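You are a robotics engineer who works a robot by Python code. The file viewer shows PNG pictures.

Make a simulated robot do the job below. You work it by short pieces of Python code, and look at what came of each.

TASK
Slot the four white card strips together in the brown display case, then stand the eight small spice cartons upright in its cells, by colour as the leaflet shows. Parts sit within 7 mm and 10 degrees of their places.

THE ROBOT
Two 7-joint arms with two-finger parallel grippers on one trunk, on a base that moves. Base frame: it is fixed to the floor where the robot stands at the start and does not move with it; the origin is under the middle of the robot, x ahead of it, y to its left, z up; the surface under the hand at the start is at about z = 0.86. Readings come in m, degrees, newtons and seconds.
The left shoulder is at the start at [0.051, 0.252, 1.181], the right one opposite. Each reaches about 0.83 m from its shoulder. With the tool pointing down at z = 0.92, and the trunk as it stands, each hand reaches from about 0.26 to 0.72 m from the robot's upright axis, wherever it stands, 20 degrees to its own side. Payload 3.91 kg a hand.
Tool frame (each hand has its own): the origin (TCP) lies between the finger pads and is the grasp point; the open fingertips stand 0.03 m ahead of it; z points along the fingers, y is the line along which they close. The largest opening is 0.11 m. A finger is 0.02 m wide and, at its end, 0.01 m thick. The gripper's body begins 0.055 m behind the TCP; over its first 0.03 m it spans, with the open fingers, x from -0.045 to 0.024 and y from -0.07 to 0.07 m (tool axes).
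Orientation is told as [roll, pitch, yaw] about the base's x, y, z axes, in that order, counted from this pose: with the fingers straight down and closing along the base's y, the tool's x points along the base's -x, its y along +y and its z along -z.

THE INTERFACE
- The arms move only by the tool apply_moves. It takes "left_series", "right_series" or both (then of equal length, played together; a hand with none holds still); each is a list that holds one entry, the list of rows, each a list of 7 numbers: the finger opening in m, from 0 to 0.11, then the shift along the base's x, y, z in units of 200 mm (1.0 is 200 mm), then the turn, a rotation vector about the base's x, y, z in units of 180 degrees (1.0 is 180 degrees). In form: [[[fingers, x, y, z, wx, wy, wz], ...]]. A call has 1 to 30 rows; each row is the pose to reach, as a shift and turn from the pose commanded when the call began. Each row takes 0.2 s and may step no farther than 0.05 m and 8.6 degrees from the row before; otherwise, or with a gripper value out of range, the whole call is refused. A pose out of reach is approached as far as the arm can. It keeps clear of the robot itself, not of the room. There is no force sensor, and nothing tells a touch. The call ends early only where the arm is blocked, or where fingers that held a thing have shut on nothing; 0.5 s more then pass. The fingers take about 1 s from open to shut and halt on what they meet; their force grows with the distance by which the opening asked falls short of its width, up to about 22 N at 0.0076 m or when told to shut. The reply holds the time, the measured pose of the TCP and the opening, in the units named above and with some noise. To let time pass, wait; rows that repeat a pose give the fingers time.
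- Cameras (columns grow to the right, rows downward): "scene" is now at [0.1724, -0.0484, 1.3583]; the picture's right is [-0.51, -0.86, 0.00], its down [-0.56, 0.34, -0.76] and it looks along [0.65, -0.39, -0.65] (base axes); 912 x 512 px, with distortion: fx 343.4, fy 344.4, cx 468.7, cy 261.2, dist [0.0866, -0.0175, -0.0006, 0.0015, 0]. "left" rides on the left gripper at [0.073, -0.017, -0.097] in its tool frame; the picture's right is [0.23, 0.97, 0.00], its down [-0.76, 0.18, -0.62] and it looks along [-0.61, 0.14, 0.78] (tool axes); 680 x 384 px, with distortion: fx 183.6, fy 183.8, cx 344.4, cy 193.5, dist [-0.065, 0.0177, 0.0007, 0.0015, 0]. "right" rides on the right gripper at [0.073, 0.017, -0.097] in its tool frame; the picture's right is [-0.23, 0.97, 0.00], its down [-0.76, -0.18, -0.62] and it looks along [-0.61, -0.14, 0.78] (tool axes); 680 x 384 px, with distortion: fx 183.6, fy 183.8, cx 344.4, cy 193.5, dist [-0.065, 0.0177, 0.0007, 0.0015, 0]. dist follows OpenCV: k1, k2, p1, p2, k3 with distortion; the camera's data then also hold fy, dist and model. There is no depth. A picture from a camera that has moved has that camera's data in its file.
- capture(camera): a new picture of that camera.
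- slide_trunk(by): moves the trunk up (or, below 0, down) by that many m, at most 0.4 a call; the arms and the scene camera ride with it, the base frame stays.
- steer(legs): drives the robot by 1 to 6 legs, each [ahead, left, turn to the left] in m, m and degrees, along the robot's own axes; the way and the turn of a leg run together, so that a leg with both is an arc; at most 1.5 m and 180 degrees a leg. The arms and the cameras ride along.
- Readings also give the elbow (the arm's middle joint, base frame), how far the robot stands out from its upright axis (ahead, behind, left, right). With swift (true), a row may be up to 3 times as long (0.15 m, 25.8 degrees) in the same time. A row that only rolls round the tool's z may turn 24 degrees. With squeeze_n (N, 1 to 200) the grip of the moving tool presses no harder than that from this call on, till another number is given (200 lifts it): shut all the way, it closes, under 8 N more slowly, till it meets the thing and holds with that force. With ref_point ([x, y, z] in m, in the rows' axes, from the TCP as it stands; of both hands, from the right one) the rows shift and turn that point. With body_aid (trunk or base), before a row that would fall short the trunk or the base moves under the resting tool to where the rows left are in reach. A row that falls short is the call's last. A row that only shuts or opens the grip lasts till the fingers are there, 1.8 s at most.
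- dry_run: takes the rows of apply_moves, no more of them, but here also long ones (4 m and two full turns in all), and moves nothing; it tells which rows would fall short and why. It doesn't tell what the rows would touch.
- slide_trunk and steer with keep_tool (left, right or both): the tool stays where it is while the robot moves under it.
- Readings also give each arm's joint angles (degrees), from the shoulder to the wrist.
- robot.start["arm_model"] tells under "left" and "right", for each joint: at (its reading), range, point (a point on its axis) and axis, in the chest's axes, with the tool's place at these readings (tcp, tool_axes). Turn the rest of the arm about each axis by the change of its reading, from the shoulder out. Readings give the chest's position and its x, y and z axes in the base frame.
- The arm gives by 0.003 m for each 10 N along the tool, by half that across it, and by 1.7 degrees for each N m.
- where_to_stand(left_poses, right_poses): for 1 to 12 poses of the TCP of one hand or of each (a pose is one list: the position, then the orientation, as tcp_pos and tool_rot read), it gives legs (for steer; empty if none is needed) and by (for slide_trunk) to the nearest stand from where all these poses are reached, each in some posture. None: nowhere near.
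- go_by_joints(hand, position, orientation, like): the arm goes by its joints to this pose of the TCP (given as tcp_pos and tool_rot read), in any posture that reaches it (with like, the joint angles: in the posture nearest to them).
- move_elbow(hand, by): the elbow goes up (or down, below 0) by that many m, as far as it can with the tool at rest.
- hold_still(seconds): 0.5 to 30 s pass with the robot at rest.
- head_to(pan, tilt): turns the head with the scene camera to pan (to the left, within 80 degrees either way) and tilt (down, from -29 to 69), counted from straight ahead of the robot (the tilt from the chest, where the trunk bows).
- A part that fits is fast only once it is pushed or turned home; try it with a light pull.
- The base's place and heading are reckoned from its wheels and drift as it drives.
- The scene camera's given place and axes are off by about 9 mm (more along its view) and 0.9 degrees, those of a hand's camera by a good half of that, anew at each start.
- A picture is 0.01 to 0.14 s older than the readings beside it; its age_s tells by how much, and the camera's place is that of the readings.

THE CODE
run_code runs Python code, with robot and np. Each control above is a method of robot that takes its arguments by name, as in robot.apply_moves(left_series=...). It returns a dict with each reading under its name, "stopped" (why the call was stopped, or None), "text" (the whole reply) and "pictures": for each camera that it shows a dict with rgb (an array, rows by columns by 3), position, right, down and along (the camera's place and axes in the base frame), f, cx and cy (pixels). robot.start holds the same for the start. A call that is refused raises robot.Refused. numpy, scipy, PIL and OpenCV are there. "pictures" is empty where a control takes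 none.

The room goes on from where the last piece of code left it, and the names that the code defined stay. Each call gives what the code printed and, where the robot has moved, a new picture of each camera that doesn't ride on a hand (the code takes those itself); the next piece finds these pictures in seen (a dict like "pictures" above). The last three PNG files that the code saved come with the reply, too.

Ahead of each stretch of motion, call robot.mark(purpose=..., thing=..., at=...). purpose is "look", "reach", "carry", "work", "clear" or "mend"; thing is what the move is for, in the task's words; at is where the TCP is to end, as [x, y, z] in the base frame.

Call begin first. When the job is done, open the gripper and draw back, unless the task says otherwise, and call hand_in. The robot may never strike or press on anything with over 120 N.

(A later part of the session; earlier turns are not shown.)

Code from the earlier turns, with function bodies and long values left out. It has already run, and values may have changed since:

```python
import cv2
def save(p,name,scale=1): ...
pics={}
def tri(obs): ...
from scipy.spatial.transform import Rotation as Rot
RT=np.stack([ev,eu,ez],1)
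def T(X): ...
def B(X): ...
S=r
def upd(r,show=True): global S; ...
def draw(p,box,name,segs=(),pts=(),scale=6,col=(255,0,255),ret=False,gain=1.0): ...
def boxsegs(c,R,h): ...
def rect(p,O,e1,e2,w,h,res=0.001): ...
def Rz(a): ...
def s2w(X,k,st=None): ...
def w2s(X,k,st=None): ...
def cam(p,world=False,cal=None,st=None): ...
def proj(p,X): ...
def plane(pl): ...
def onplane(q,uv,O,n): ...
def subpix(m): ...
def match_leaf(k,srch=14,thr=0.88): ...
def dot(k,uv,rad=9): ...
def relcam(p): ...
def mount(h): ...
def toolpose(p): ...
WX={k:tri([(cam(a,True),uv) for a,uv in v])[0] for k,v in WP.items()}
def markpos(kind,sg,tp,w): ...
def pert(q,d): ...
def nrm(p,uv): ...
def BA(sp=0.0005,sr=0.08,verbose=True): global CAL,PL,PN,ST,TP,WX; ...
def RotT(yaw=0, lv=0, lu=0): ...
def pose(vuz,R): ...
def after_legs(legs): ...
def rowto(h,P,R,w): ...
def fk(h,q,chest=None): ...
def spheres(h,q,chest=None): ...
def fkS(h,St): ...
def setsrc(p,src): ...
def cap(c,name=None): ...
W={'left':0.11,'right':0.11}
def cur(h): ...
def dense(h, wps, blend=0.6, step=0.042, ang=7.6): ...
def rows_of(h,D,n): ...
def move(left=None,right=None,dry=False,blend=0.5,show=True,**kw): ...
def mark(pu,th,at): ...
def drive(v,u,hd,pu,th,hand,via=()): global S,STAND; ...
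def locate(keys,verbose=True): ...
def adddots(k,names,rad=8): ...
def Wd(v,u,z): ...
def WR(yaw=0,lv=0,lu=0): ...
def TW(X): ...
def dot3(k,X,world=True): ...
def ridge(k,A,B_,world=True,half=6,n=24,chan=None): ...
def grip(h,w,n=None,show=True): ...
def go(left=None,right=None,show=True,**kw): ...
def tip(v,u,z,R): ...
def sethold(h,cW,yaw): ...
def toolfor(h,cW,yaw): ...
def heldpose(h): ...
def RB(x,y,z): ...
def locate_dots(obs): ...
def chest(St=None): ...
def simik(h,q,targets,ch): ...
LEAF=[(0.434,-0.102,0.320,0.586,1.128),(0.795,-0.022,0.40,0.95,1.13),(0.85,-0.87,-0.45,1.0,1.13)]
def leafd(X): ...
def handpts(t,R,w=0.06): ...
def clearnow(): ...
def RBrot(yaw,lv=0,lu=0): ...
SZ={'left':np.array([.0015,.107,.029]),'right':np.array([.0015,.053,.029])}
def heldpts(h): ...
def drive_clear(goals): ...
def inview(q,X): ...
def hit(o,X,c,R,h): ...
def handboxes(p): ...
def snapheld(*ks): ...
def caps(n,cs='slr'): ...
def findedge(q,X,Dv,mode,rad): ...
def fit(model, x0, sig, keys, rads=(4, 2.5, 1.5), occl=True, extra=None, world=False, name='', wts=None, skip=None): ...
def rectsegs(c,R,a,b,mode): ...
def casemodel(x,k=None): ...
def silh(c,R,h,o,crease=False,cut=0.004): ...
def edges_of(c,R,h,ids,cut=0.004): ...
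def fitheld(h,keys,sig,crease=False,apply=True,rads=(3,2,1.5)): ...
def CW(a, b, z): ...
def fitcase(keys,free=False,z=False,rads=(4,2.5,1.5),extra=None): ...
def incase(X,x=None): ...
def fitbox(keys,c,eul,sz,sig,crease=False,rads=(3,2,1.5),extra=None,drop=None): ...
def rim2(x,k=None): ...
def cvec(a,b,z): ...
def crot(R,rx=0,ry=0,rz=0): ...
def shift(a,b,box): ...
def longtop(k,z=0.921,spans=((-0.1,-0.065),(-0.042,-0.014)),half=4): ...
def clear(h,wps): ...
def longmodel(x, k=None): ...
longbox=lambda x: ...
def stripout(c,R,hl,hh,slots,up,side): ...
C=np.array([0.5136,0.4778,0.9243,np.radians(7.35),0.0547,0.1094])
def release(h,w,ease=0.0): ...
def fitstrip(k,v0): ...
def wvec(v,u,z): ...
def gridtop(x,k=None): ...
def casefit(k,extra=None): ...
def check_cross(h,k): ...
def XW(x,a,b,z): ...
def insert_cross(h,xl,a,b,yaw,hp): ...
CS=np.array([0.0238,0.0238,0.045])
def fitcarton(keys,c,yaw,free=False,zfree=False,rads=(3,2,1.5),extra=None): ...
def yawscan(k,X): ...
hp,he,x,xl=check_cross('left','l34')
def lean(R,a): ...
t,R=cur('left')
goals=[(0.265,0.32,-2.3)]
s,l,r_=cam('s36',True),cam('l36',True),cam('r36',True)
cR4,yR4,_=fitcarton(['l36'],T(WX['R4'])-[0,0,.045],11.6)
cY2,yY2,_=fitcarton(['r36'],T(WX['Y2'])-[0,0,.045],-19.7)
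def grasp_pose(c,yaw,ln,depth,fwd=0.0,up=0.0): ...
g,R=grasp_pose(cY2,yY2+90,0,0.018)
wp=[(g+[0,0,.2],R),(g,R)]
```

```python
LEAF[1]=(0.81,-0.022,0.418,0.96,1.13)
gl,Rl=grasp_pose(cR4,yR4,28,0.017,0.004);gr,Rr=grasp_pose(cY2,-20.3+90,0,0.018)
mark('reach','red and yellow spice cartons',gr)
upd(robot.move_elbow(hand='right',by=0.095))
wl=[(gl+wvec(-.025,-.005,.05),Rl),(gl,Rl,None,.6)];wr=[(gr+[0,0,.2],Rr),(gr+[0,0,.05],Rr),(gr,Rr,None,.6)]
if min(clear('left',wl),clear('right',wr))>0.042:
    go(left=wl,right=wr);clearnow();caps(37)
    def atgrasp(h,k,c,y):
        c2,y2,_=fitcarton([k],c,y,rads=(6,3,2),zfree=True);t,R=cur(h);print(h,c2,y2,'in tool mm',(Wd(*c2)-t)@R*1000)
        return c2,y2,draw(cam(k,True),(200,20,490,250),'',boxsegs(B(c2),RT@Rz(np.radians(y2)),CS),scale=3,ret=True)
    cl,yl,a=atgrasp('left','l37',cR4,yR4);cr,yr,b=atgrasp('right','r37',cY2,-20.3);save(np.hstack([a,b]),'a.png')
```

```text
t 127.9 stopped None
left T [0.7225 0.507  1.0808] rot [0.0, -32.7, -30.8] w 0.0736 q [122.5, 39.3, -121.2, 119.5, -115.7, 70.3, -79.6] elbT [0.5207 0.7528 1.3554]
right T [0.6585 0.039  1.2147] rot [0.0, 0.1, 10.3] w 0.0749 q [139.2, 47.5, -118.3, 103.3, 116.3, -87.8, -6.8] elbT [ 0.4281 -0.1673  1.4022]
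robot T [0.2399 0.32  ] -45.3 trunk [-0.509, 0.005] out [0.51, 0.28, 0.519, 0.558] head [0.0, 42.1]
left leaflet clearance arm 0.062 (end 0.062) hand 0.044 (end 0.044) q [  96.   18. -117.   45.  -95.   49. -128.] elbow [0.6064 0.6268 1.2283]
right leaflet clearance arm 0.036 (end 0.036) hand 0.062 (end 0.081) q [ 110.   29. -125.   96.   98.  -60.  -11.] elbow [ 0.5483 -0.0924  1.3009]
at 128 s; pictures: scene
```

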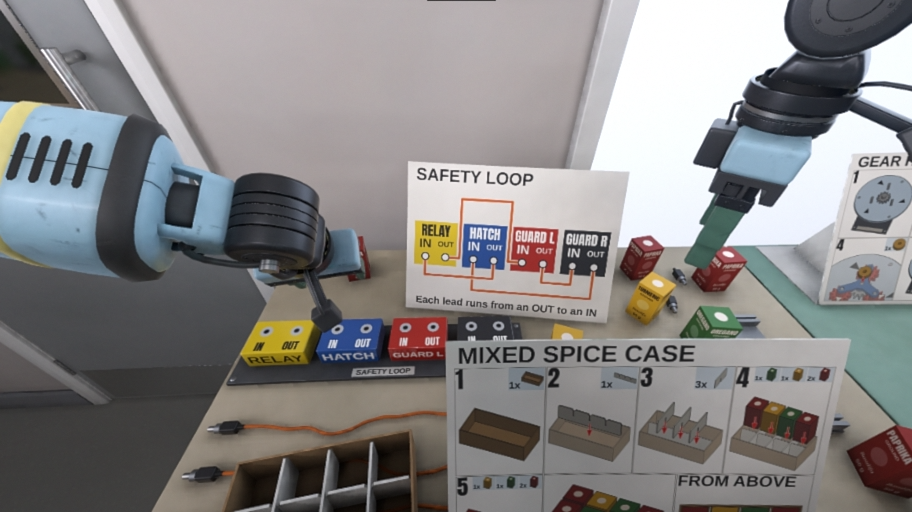

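```python
mark('reach','red and yellow spice cartons',gr)
go(left=wl,right=wr);clearnow();caps(37)
def atgrasp(h,k,c,y):
    c2,y2,_=fitcarton([k],c,y,rads=(6,3,2),zfree=True);t,R=cur(h);print(h,c2,y2,'in tool mm',(Wd(*c2)-t)@R*1000)
    return c2,y2,draw(cam(k,True),(200,20,490,250),'',boxsegs(B(c2),RT@Rz(np.radians(y2)),CS),scale=3,ret=True)
cl,yl,a=atgrasp('left','l37',cR4,yR4);cr,yr,b=atgrasp('right','r37',cY2,-20.3);save(np.hstack([a,b]),'a.png')
```

```text
t 130.5 stopped None
left T [0.9419 0.5501 0.9589] rot [-0.2, -28.1, -30.4] w 0.0736 q [95.6, 18.0, -115.8, 45.9, -95.8, 49.3, -127.9] elbT [0.5823 0.6391 1.2257]
right T [0.6979 0.1329 0.962 ] rot [-0.2, 0.0, 27.1] w 0.0749 q [110.2, 29.3, -125.0, 96.3, 98.1, -60.2, -10.7] elbT [ 0.538  -0.0807  1.302 ]
robot T [0.2398 0.3201] -45.3 trunk [-0.509, 0.005] out [0.726, 0.28, 0.406, 0.472] head [0.0, 42.1]
{"left joints allow a turn about the tool's z of": [40.0, -300.0], "right joints allow a turn about the tool's z of": [190.0, -160.0]}
left now arm 0.064 hand 0.045
right now arm 0.036 hand 0.081
box {'l37': (67, 0.11)}
left [0.9745 0.5376 0.9036] 12.214468257112808 in tool mm [16.1823 -0.3039 54.0619]
box {'r37': (67, 0.14)}
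right [0.7143 0.1226 0.9038] -19.654165341206557 in tool mm [-0.6841 -0.5341 58.2185]
at 130 s; pictures: scene, a.png
```

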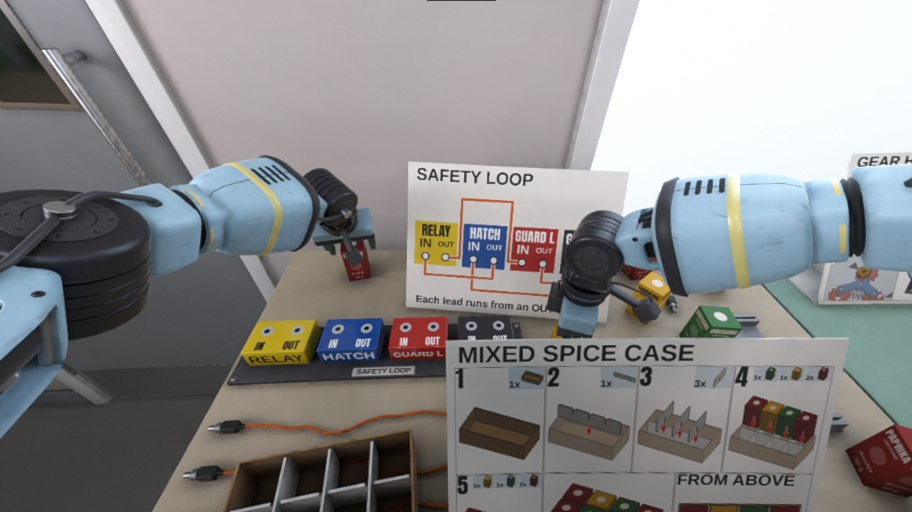

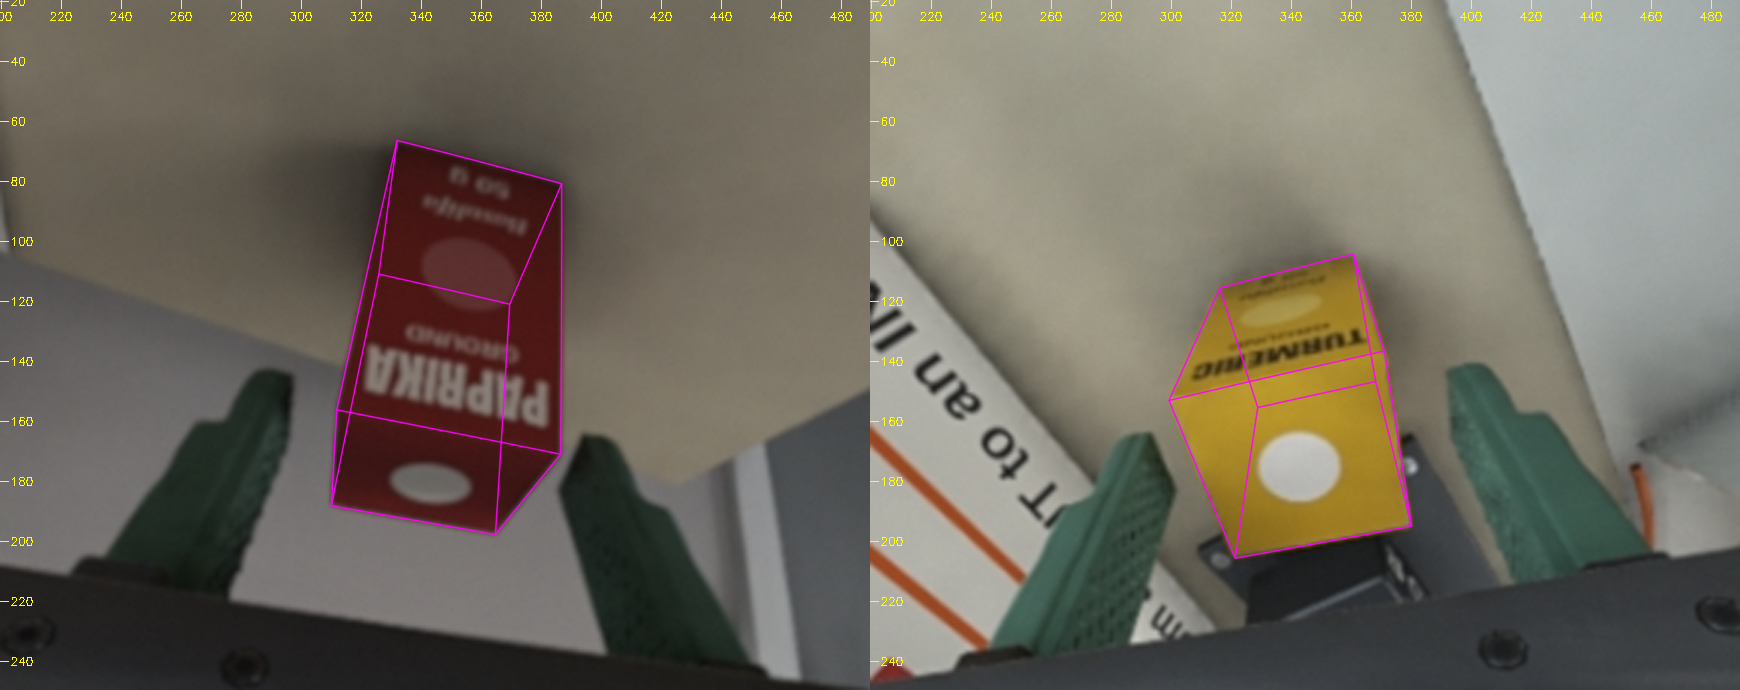

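```python
r=robot.apply_moves(left_series=[[[0.03,0,0,0,0,0,0]]],right_series=[[[0.03,0,0,0,0,0,0]]],squeeze_n=10);W['left']=W['right']=0.03;upd(r,False)
print(S['left_width'],S['right_width'],r['stopped'])
assert 0.043<S['left_width']<0.05 and 0.043<S['right_width']<0.05
SZ['left']=CS.copy();SZ['right']=CS.copy()
sethold('left',cl,yl);sethold('right',cr,yr+90)
tl,Rl=cur('left');tr,Rr=cur('right')
gl=RB(0.43,0.22,1.10);gr=RB(0.42,-0.22,1.265)
wl=[(tl+[0,0,0.03],Rl,None,.6),(tl+wvec(-.03,0,0.09),Rl),(gl,lean(RBrot(7.4),28))]
wr=[(tr+[0,0,0.03],Rr,None,.6),(tr+[0,0,0.27],Rr),(gr,RBrot(85))]
if min(clear('left',wl),clear('right',wr))>0.03:
    mark('carry','red and yellow spice cartons',gr)
    go(left=wl,right=wr);caps(38);print(S['left_width'],S['right_width'])
    HS=[.002,.002,.002,.02,.03,.02,1e-6,1e-6,1e-6]
    fitheld('left',['l38'],HS,crease=True);fitheld('right',['r38'],HS,crease=True)
    goals=[(0.085,0.56,-0.3)]
    if drive_clear(goals)>0.025:
        drive(*goals[-1],'carry','red and yellow spice cartons','left');caps(39)
        locate(['s39']);print('robot',TW([*S['robot x, y, heading'][:2],0]));print(fitcase(['s39']))
```

```text
0.0474 0.047 None
left leaflet clearance arm 0.067 (end 0.176) hand 0.046 (end 0.147) q [ 126.   48. -120.  128. -110.   70.  -90.] elbow [0.5097 0.7863 1.3566]
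right leaflet clearance arm 0.044 (end 0.251) hand 0.062 (end 0.065) q [ 139.   42. -110.  100.  120.  -93.  -31.] elbow [ 0.4557 -0.1462  1.4221]
t 135.2 stopped None
left T [0.6766 0.5244 1.102 ] rot [0.0, -27.8, -38.2] w 0.0469 q [127.0, 47.8, -120.4, 127.6, -109.1, 69.7, -90.1] elbT [0.4853 0.7928 1.3574]
right T [0.6526 0.0864 1.2643] rot [0.1, -0.1, 39.4] w 0.0469 q [138.6, 41.8, -109.9, 100.0, 120.3, -93.3, -30.6] elbT [ 0.4468 -0.1404  1.4208]
robot T [0.2399 0.32  ] -45.3 trunk [-0.509, 0.005] out [0.477, 0.28, 0.556, 0.528] head [0.0, 42.1]
{"left joints allow a turn about the tool's z of": [90.0, -270.0], "right joints allow a turn about the tool's z of": [220.0, -150.0]}
0.0469 0.0469
held left {'l38': (53, 0.09)}
  d mm [ 0.7072  0.4051 -0.2449] deg [-0.0071  0.7616 -0.1008] size [0.0238 0.0238 0.045 ]
  in tool [15.5957  0.1454 54.5378] [-179.9125  -28.8616  179.9849]
held right {'r38': (51, 0.13)}
  d mm [ 1.6981  0.6192 -0.3367] deg [-0.076   0.2129 -0.9437] size [0.0238 0.0238 0.045 ]
  in tool [-2.1903 -0.5746 58.7541] [-179.9778   -0.2127 -179.7536]
drive: leaflet clearance 0.033, table leg 0.318
t 138.2 stopped None
left T [0.4948 0.7834 1.102 ] rot [0.0, -27.9, -35.4] w 0.0469 q [127.0, 47.7, -120.4, 127.5, -109.0, 69.7, -90.1] elbT [0.2866 1.0412 1.3575]
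right T [0.491  0.3436 1.264 ] rot [0.0, 0.0, 42.4] w 0.0469 q [138.6, 41.7, -109.8, 100.0, 120.2, -93.4, -30.8] elbT [0.296  0.1053 1.4196]
robot T [0.0689 0.5559] -42.5 trunk [-0.509, 0.005] out [0.476, 0.28, 0.557, 0.527] head [0.0, 42.1]
stand 9 [180] shift [ 0.0189 -0.    ] deg -0.96 rms 0.13
robot [0.0878 0.5559 0.    ]
case {'s39': (115, 0.18)}
[0.5142 0.4789 0.9243 0.133  0.0547 0.1094]
at 138 s; pictures: scene
```

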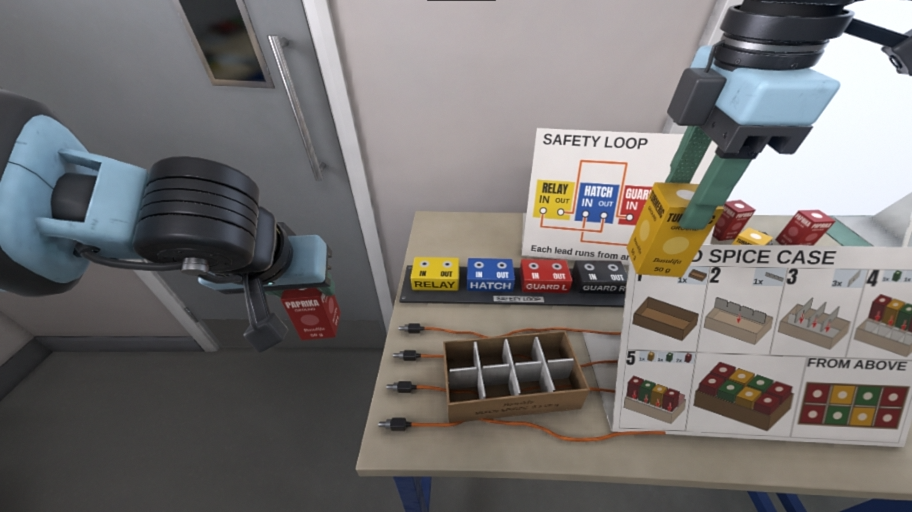

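```python
fitheld('left',['l39','s39'],HS,crease=True);fitheld('right',['r39','r38','s39'],HS,crease=True)
CELLA={'back':0.0277,'front':-0.027};CELLB=[None,0.082,0.0275,-0.0272,-0.082];PLACED=[]
ZC=0.9243-0.0609+0.045
def placedboxes(x): return [(B(XW(x,a,b,ZC)),RT@Rz(x[3]),CS+[.002,.002,.001]) for a,b in PLACED]
def check_cell(h,k,row,col):
    hp,he=heldpose(h);x,xl=casefit(k,placedboxes)
    d=(incase(hp,x)-[CELLA[row],CELLB[col],x[2]-0.0609+0.045])*1000
    print('case',x[:3],np.degrees(x[3]).round(2),'grid',(incase(xl[:3],x)*1000)[:2].round(1),'| carton off cell mm',d.round(1),'rot',he.round(1))
    Rr=RT@Rot.from_euler('xyz',he,degrees=True).as_matrix()
    sg=[s[:2] for s in rim2(x)+gridtop(xl)]+boxsegs(B(hp),Rr,CS)
    draw(cam(k,True),(190,0,500,235),'a.png',sg,scale=5,gain=1.3)
    return hp,he,x
cyw=np.degrees(C[3])
p1,R1=toolfor('left',CW(CELLA['back']-.01,CELLB[1]+.02,1.02),cyw);p2,_=toolfor('left',CW(CELLA['back']+.001,CELLB[1],0.9243+0.045+0.007),cyw)
wl=[(p1,R1),(p2,R1,None,.6)]
if clear('left',wl)>0.03 and move(left=wl+[(p2-[0,0,.07],R1)],dry=True):
    mark('carry','red spice carton',p2);go(left=wl);caps(40);hp,he,x=check_cell('left','l40','back',1)
    draw(cam('s40',True),(425,290,595,425),'b.png',[],scale=8,gain=1.3)
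```

```text
held left {'l39': (54, 0.09), 's39': (40, 0.23)}
  d mm [ 0.1639  0.0342 -0.1817] deg [0.0094 0.0874 0.2992] size [0.0238 0.0238 0.045 ]
  in tool [15.5399  0.1799 54.776 ] [-179.7377  -28.9481  179.6428]
held right {'r39': (52, 0.26), 'r38': (49, 0.2), 's39': (68, 0.35)}
  d mm [-0.647   0.3915  2.1075] deg [-0.1418 -0.3646  1.2024] size [0.0238 0.0238 0.045 ]
  in tool [-1.5528 -0.1812 56.6441] [179.881    0.1509 179.0437]
left leaflet clearance arm 0.228 (end 0.228) hand 0.185 (end 0.185) q [ 113.    8. -115.  108. -112.   73.  -67.] elbow [0.4211 0.8295 1.3292]
11 rows: every row is in reach
t 140.4 stopped None
left T [0.4998 0.5672 1.0313] rot [-0.3, -29.0, -35.3] w 0.0469 q [113.0, 8.3, -115.1, 107.9, -112.1, 72.7, -67.1] elbT [0.3999 0.8356 1.3287]
right T [0.491 0.343 1.264] rot [0.0, -0.1, 42.4] w 0.0469 q [138.6, 41.7, -109.8, 100.0, 120.2, -93.4, -30.8] elbT [0.296  0.1053 1.4196]
robot T [0.0688 0.556 ] -42.5 trunk [-0.509, 0.005] out [0.476, 0.28, 0.342, 0.528] head [0.0, 42.1]
{"left joints allow a turn about the tool's z of": [110.0, -270.0]}
 {'l40': (63, 0.22)}
 {'l40': (51, 0.21)}
 {'l40': (63, 0.2)}
case [0.5153 0.4759 0.9238] 7.09 grid [-0.2  0.8] | carton off cell mm [-0.9  0.8 67.9] rot [-0.2 -0.1  7.3]
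at 140 s; pictures: scene, a.png, b.png
```

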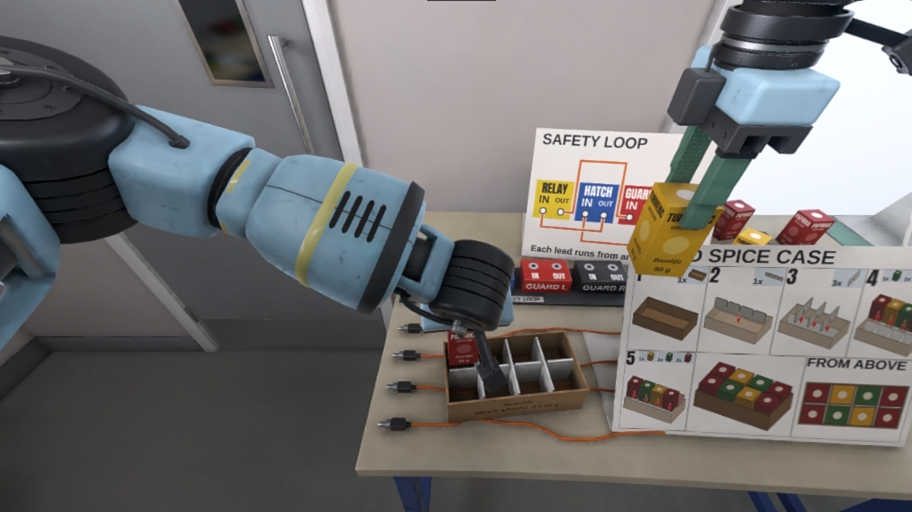

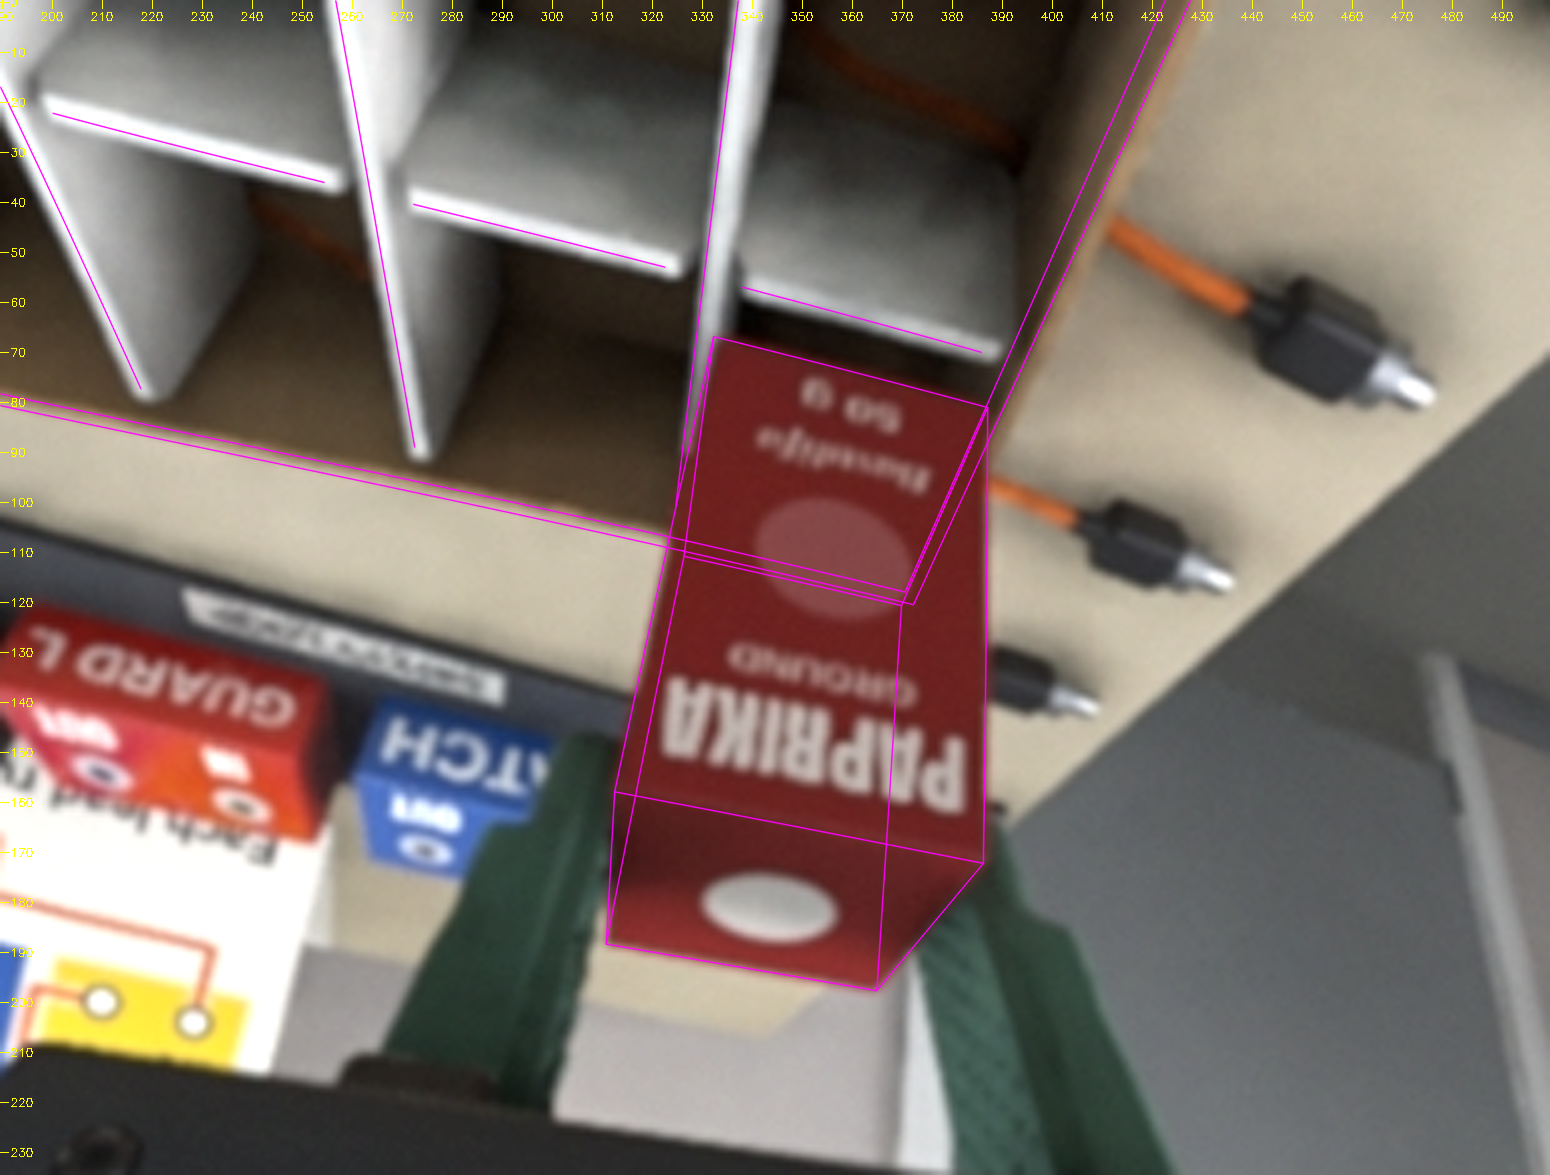

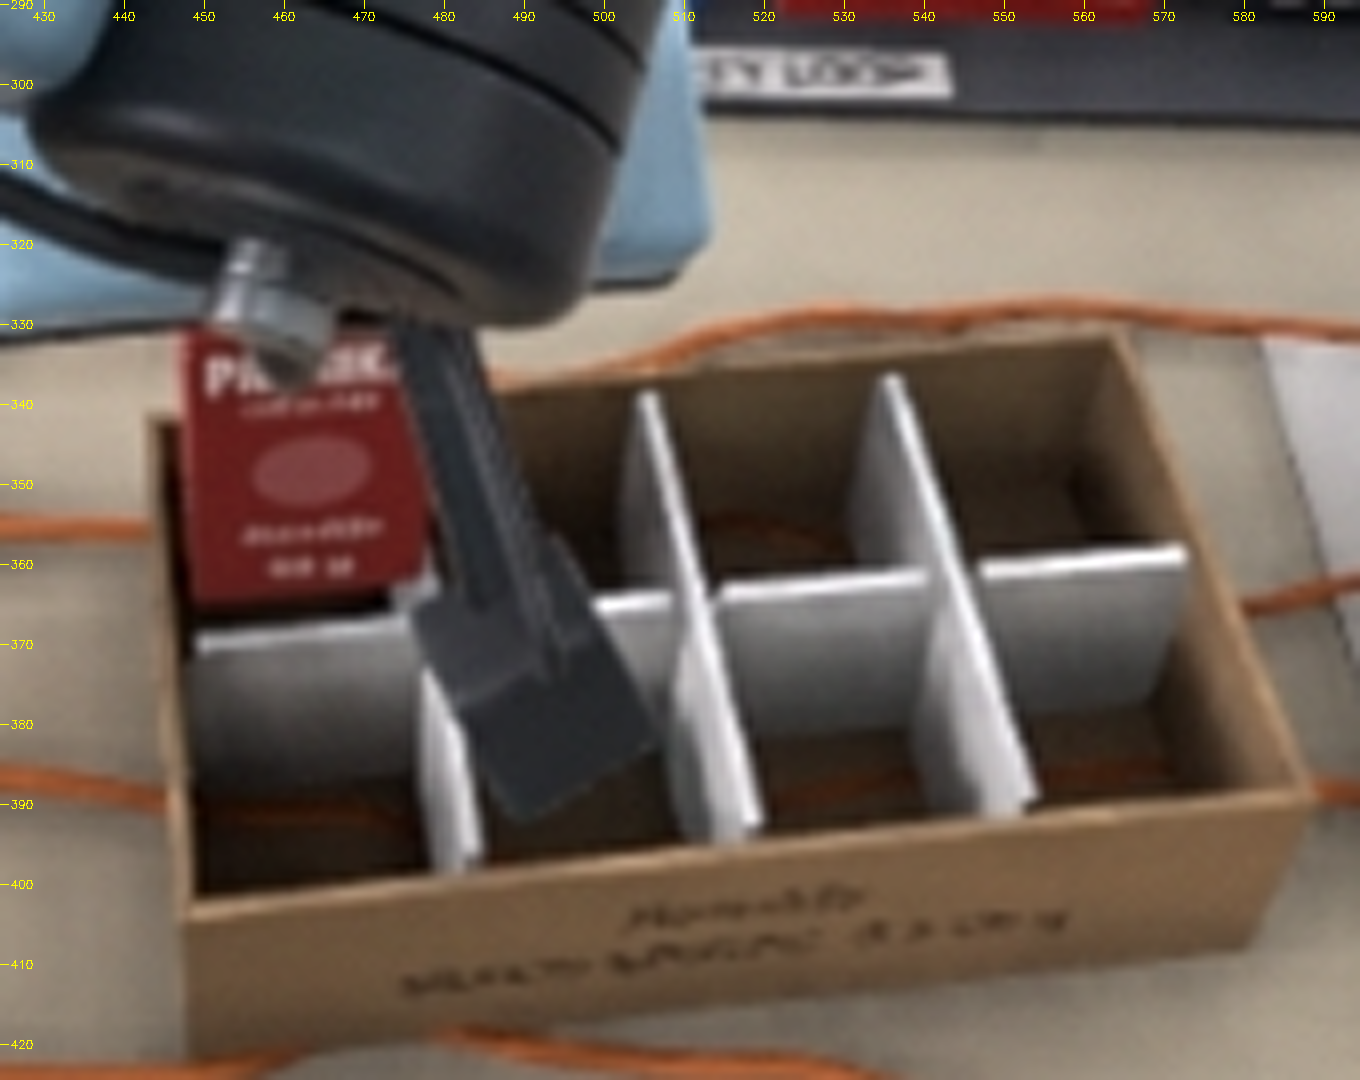

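```python
GRID=[0.0007,0.0547,0.0003,-0.0548]
def caseedges():
    o=[]   # local A, B, direction to the bright side, kind
    for b0,b1 in[(-.103,-.062),(-.047,-.008),(.008,.047),(.062,.103)]:
        for s_ in(-1,1): o.append(([GRID[0]+s_*.0015,b0,-.0024],[GRID[0]+s_*.0015,b1,-.0024],[-s_,0,0],1))
    for b in GRID[1:]:
        for s_ in(-1,1): o.append(([-.047,b+s_*.0015,-.0024],[.047,b+s_*.0015,-.0024],[0,-s_,0],1))
    for e,kind in[(-.0015,1),(.0015,0)]:
        a,b=C[4]+e,C[5]+e
        for s_ in(-1,1): o+=[([s_*a,-b,0],[s_*a,b,0],[s_,0,0],kind),([-a,s_*b,0],[a,s_*b,0],[0,s_,0],kind)]
    return o
def fullcase(x,k=None):
    c=B(x[:3]);R=RT@Rz(x[3]);return [(c+R@A,c+R@B_,'edge') for A,B_,_,_ in caseedges()]
def casefit(k,extra=None):
    q=cam(k,True);P=[];N=[];Kd=[]
    for A,B_,n,kind in caseedges():
        X=np.linspace(A,B_,int(np.linalg.norm(np.subtract(A,B_))/0.004))[1:-1];P+=list(X);N+=[n]*len(X);Kd+=[kind]*len(X)
    R=RT@Rz(C[3]);P=np.array(P)@R.T+B(C[:3]);N=np.array(N,float)@R.T;Kd=np.array(Kd);ok=inview(q,P)
    for b in handboxes(pics[k]): ok&=~hit(cam(k)['position'],w2s(P,pics[k]['stand']),b[0],b[1],np.array(b[2])+.003)
    for b in (extra(C) if extra else []): ok&=~hit(q['position'],P,*b)
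    P,N,Kd=P[ok],N[ok],Kd[ok];img=cv2.GaussianBlur(q['rgb'].astype(np.float32),(0,0),0.6)
    n=proj(q,P+N*1e-4)-proj(q,P);n/=np.linalg.norm(n,axis=1)[:,None];best=[]
    sm=lambda uv:cv2.remap(img,uv[None,:,0].astype(np.float32),uv[None,:,1].astype(np.float32),cv2.INTER_LINEAR,borderMode=cv2.BORDER_REPLICATE)[0]
    for dz in(-.002,-.001,0,.001):
      for dv in np.arange(-.006,.0061,.0005):
        for du in np.arange(-.006,.0061,.0005):
            uv=proj(q,P+B([dv,du,dz]));d=sm(uv+n)-sm(uv-n);v=np.where(Kd==1,d.mean(1),np.abs(d).mean(1))
            best.append(((np.sign(v)*np.sqrt(np.abs(v))).mean(),dv,du,dz))
    _,dv,du,dz=max(best)
    x=fit(fullcase,[C[0]+dv,C[1]+du,C[2]+dz,C[3]],[.005,.005,.0005,.003],[k],(1.6,1.3),world=True,extra=extra)
    return np.r_[x,C[4],C[5],.0015]
def check_cell(h,k,row,col,box=(190,0,500,235)):
    hp,he=heldpose(h);x=casefit(k,placedboxes)
    Rr=Rot.from_euler('xyz',he,degrees=True).as_matrix()
    d=(incase(hp-Rr[:,2]*0.045,x)-[CELLA[row],CELLB[col],x[2]-0.0609])*1000
    print('case',x[:3],np.degrees(x[3]).round(2),'| carton foot off cell mm',d.round(1),'rot',he.round(1))
    sg=[s[:2] for s in fullcase(x)]+boxsegs(B(hp),RT@Rr,CS)
    draw(cam(k,True),box,'a.png',sg,scale=5,gain=1.3)
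    return hp,he,x
hp,he,x=check_cell('left','l40','back',1)
for k in ['s39','s40','s35','l34']: print(k,casefit(k))
```

```text
{'l40': (180, 0.36)}
case [0.5123 0.4779 0.926 ] 7.17 | carton foot off cell mm [ 2.  -1.7 65.7] rot [-0.2 -0.1  7.3]
 {'s39': (265, 0.26)}
s39 [0.5166 0.4762 0.9207 0.131  0.0547 0.1094 0.0015]
 {'s40': (108, 0.24)}
s40 [0.5158 0.4769 0.9221 0.1293 0.0547 0.1094 0.0015]
 {'s35': (252, 0.22)}
s35 [0.5143 0.478  0.9253 0.1289 0.0547 0.1094 0.0015]
 {'l34': (240, 0.33)}
l34 [0.5152 0.4769 0.9235 0.1275 0.0547 0.1094 0.0015]
at 140 s; pictures: a.png
```

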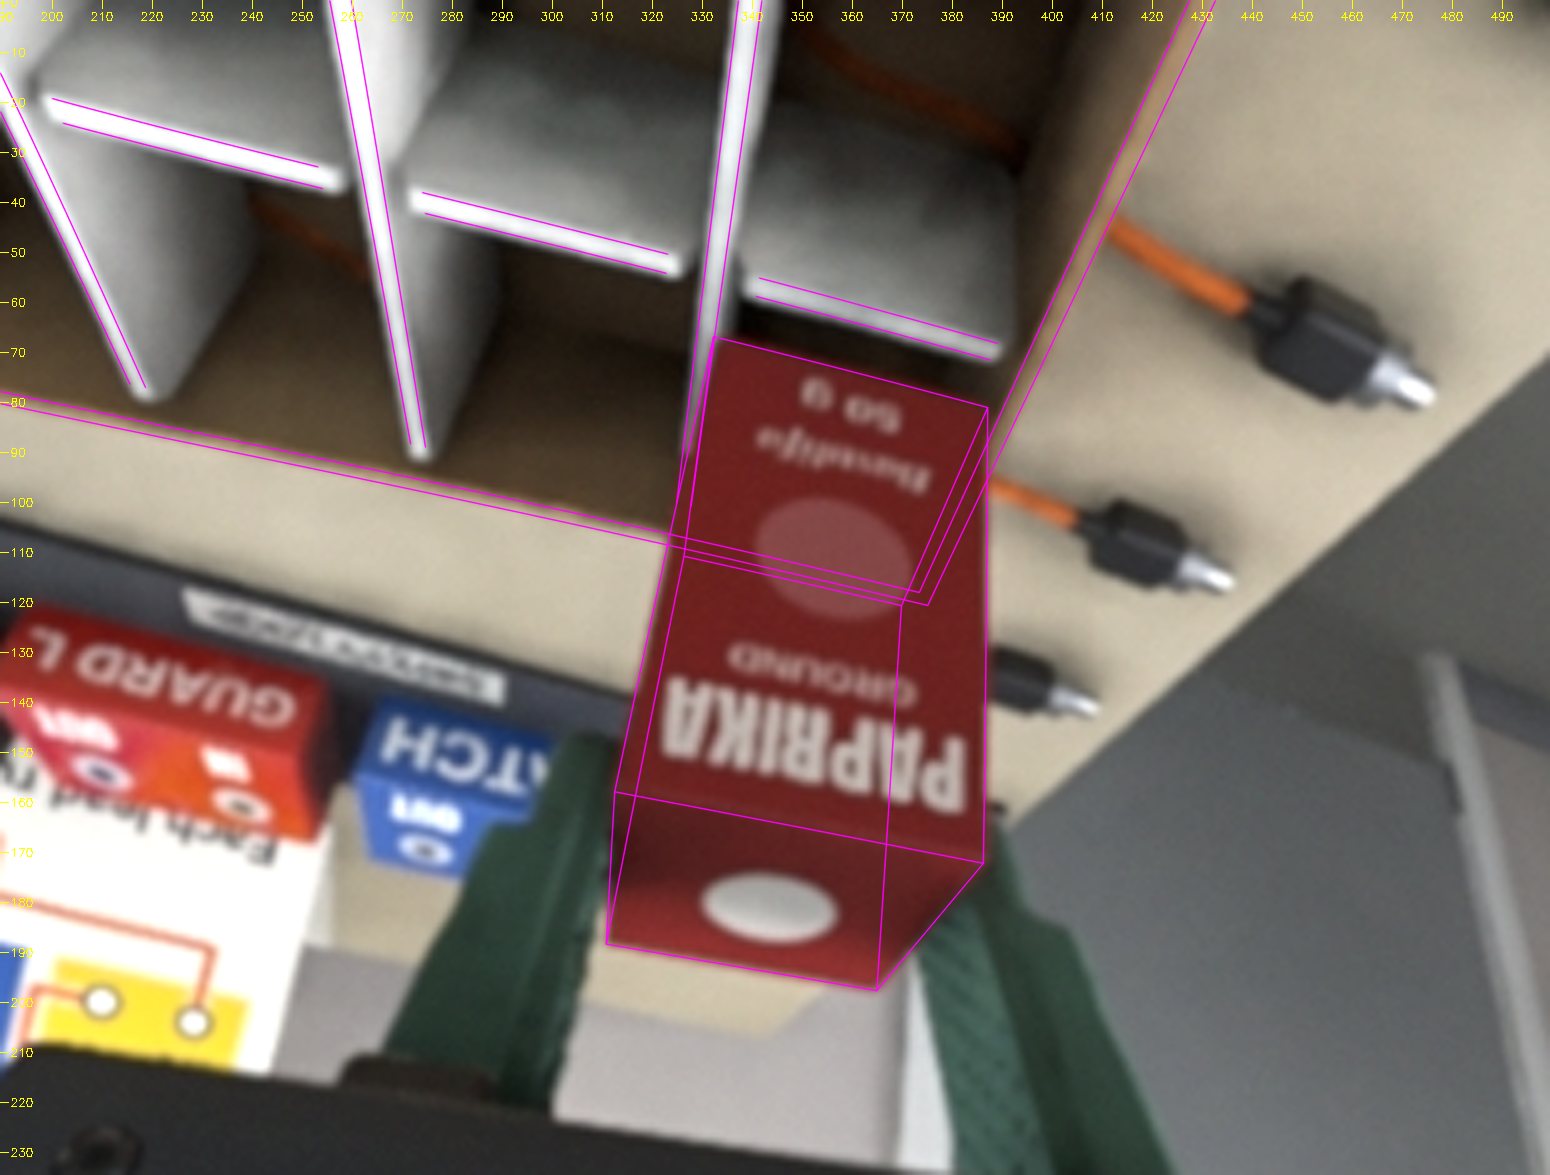

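```python
def fitgrid(k,x0,zs=.003):
    G0=list(GRID)
    def m(x,k=None):
        GRID[:]=x[4:8];return fullcase(x)
    x=fit(m,[*x0[:4],*G0],[.005,.005,zs,.01,.001,.001,.001,.001],[k],(1.8,1.5,1.3),world=True,extra=placedboxes);GRID[:]=G0
    print(k,x[:3],np.degrees(x[3]).round(2),(x[4:]*1000).round(1));return x
fitgrid('l33',[0.5151,0.478,0.9235,0.131]);fitgrid('l34',[0.5152,0.4774,0.9243,0.131]);fitgrid('r32',[0.5156,0.4782,0.924,0.130]);fitgrid('r31',[0.5158,0.477,0.9242,0.133])
fitgrid('l40',[0.5141,0.4785,0.924,0.127],1e-6);fitgrid('s39',[0.5142,0.478,0.9243,0.131],1e-6);
```

```text
{'l33': (264, 0.22)}
l33 [0.515  0.478  0.9235] 7.43 [  0.4  54.7  -0.1 -54.8]
 {'l34': (282, 0.32)}
l34 [0.5151 0.4774 0.9242] 7.36 [ -0.   54.3  -0.1 -54.6]
 {'r32': (221, 0.22)}
r32 [0.5157 0.4782 0.9241] 7.33 [ -0.3  54.5  -0.8 -54.7]
 {'r31': (234, 0.15)}
r31 [0.5158 0.477  0.9241] 7.61 [  0.9  53.9   0.3 -54.8]
 {'l40': (182, 0.33)}
l40 [0.5147 0.4788 0.924 ] 7.16 [ -0.6  53.7  -1.5 -56.6]
 {'s39': (233, 0.12)}
s39 [0.5143 0.4786 0.9243] 7.43 [  1.1  53.8  -1.7 -56.8]
at 140 s; pictures: none, as the robot has not moved
```

```python
t,R=cur('left');d=cvec(-0.001,0.0018,0);g=t+d+[0,0,-0.016]
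mark('carry','red spice carton',g)
go(left=[(t+d+[0,0,-0.003],R,None,.12),(g,R,None,.14)],show=False);caps(41);print('err',T(cur('left')[0]-g)*1000)
fitheld('left',['l41'],HS,crease=True,apply=False)
hp,he,x=check_cell('left','l41','back',1)
```

```text
{"left joints allow a turn about the tool's z of": [110.0, -280.0]}
!! off left [-0.0006 -0.0005  0.0046]
err [-0.5565 -0.4543  4.6   ]
held left {'l41': (51, 0.09)}
  d mm [-0.0778  0.0465  0.0804] deg [ 0.0513  0.0437 -0.3306] size [0.0238 0.0238 0.045 ]
 {'l41': (192, 0.31)}
case [0.5123 0.4782 0.9251] 7.26 | carton foot off cell mm [ 0.7 -0.6 55.3] rot [-0.2 -0.2  7.4]
at 142 s; pictures: scene, a.png
```

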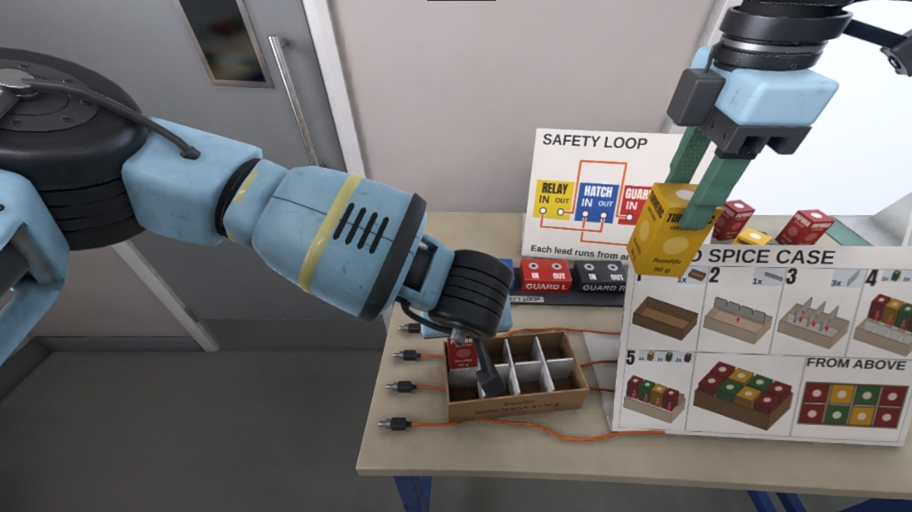

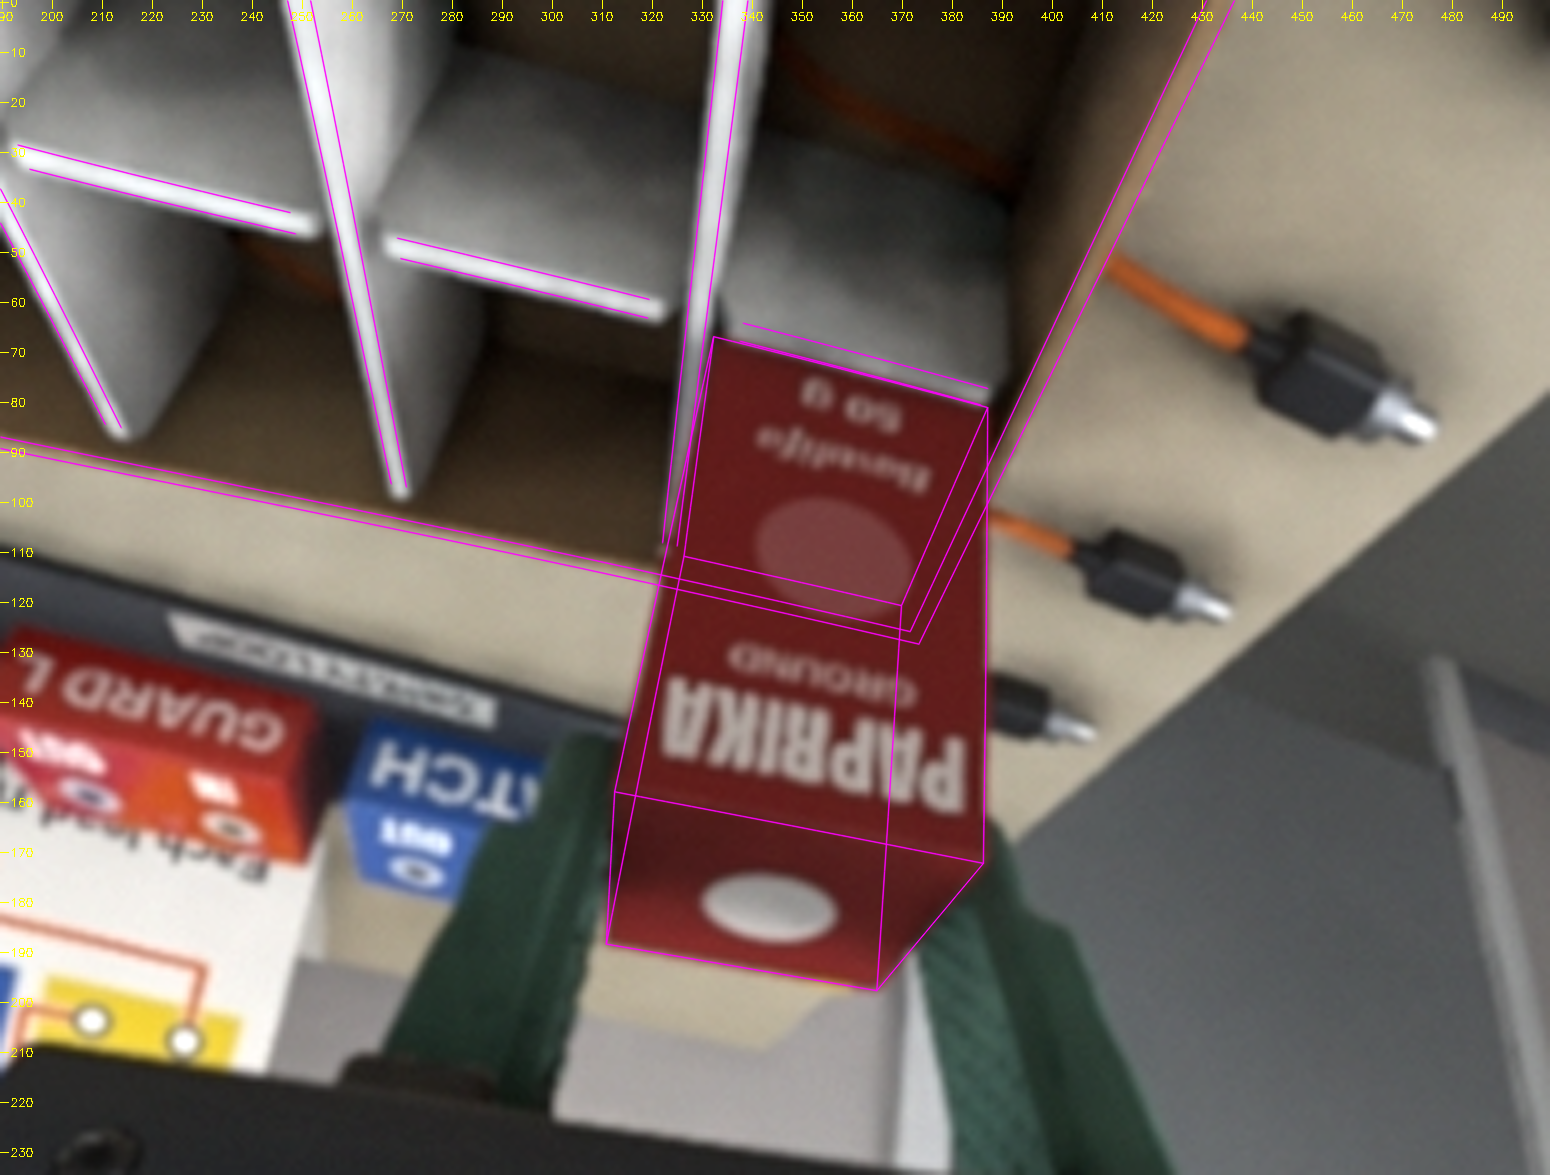

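```python
print(S['text']);print(pics['l40']['S'])
caps(42);print(T(pics['l42']['pos_g']),T(pics['l41']['pos_g']),T(pics['l40']['pos_g']))
a=draw(cam('l40',True),(310,40,410,125),'',[],scale=9,gain=1.5,ret=True);b=draw(cam('l42',True),(310,40,410,125),'',[],scale=9,gain=1.5,ret=True);save(np.hstack([a,b]),'a.png')
a=draw(cam('s40',True),(435,330,505,405),'',[],scale=12,gain=1.3,ret=True);b=draw(cam('s42',True),(435,330,505,405),'',[],scale=12,gain=1.3,ret=True);save(np.hstack([a,b]),'b.png')
save(pics['r42'],'c.png',2)
```

```text
time_s: 141.5
left_tcp_pos: [0.7523, 0.0708, 1.0199]
left_tool_rot: [-0.3, -29.1, -35.2]
left_width: 0.0469
left_joint angles: [111.8, 8.0, -116.0, 107.8, -113.6, 72.3, -66.1]
left_elbow: [0.8621, 0.3329, 1.3209]
right_tcp_pos: [0.5923, -0.0875, 1.2637]
right_tool_rot: [0.0, -0.1, 42.4]
right_width: 0.0469
right_joint angles: [138.4, 41.7, -109.8, 100.0, 120.1, -93.3, -30.8]
right_elbow: [0.2881, -0.1244, 1.4225]
left joints allow a turn about the tool's z of: [110.0, -280.0]
trunk travel left (down, up): [-0.509, 0.005]
robot x, y, heading: [0.432, 0.3567, -42.5]
stands out: [0.476, 0.28, 0.341, 0.528]
chest position: [0.4217, 0.3648, 1.2599]
chest axes: [[0.7313, -0.6669, -0.143], [0.6739, 0.7389, -0.0001], [0.1057, -0.0962, 0.9897]]
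head pan, tilt: [0.0, 42.1]
{'stopped': None, 'time_s': 140.4, 'left_tcp_pos': [0.7528, 0.0687, 1.0313], 'left_tool_rot': [-0.3, -29.0, -35.3], 'left_width': 0.0469, 'left_joint angles': [113.0, 8.3, -115.1, 107.9, -112.1, 72.7, -67.1], 'left_elbow': [0.8647, 0.3323, 1.3287], 'right_tcp_pos': [0.5924, -0.0881, 1.264], 'right_tool_rot': [0.0, -0.1, 42.4], 'right_width': 0.0469, 'right_joint angles': [138.6, 41.7, -109.8, 100.0, 120.2, -93.4, -30.8], 'right_elbow': [0.2874, -0.1269, 1.4196], "left joints allow a turn about the tool's z of": [110.0, -270.0], 'trunk travel left (down, up)': [-0.509, 0.005], 'robot x, y, heading': [0.432, 0.3567, -42.5], 'stands out': [0.476, 0.28, 0.342, 0.528], 'chest position': [0.4234, 0.3639, 1.2581], 'chest axes': [[0.7311, -0.6668, -0.1447], [0.6739, 0.7388, 0.0001], [0.1068, -0.0976, 0.9895]], 'head pan, tilt': [0.0, 42.1]}
[0.3923 0.5354 1.0686] [0.3923 0.5354 1.0686] [0.3944 0.5339 1.0808]
at 142 s; pictures: a.png, b.png, c.png
```

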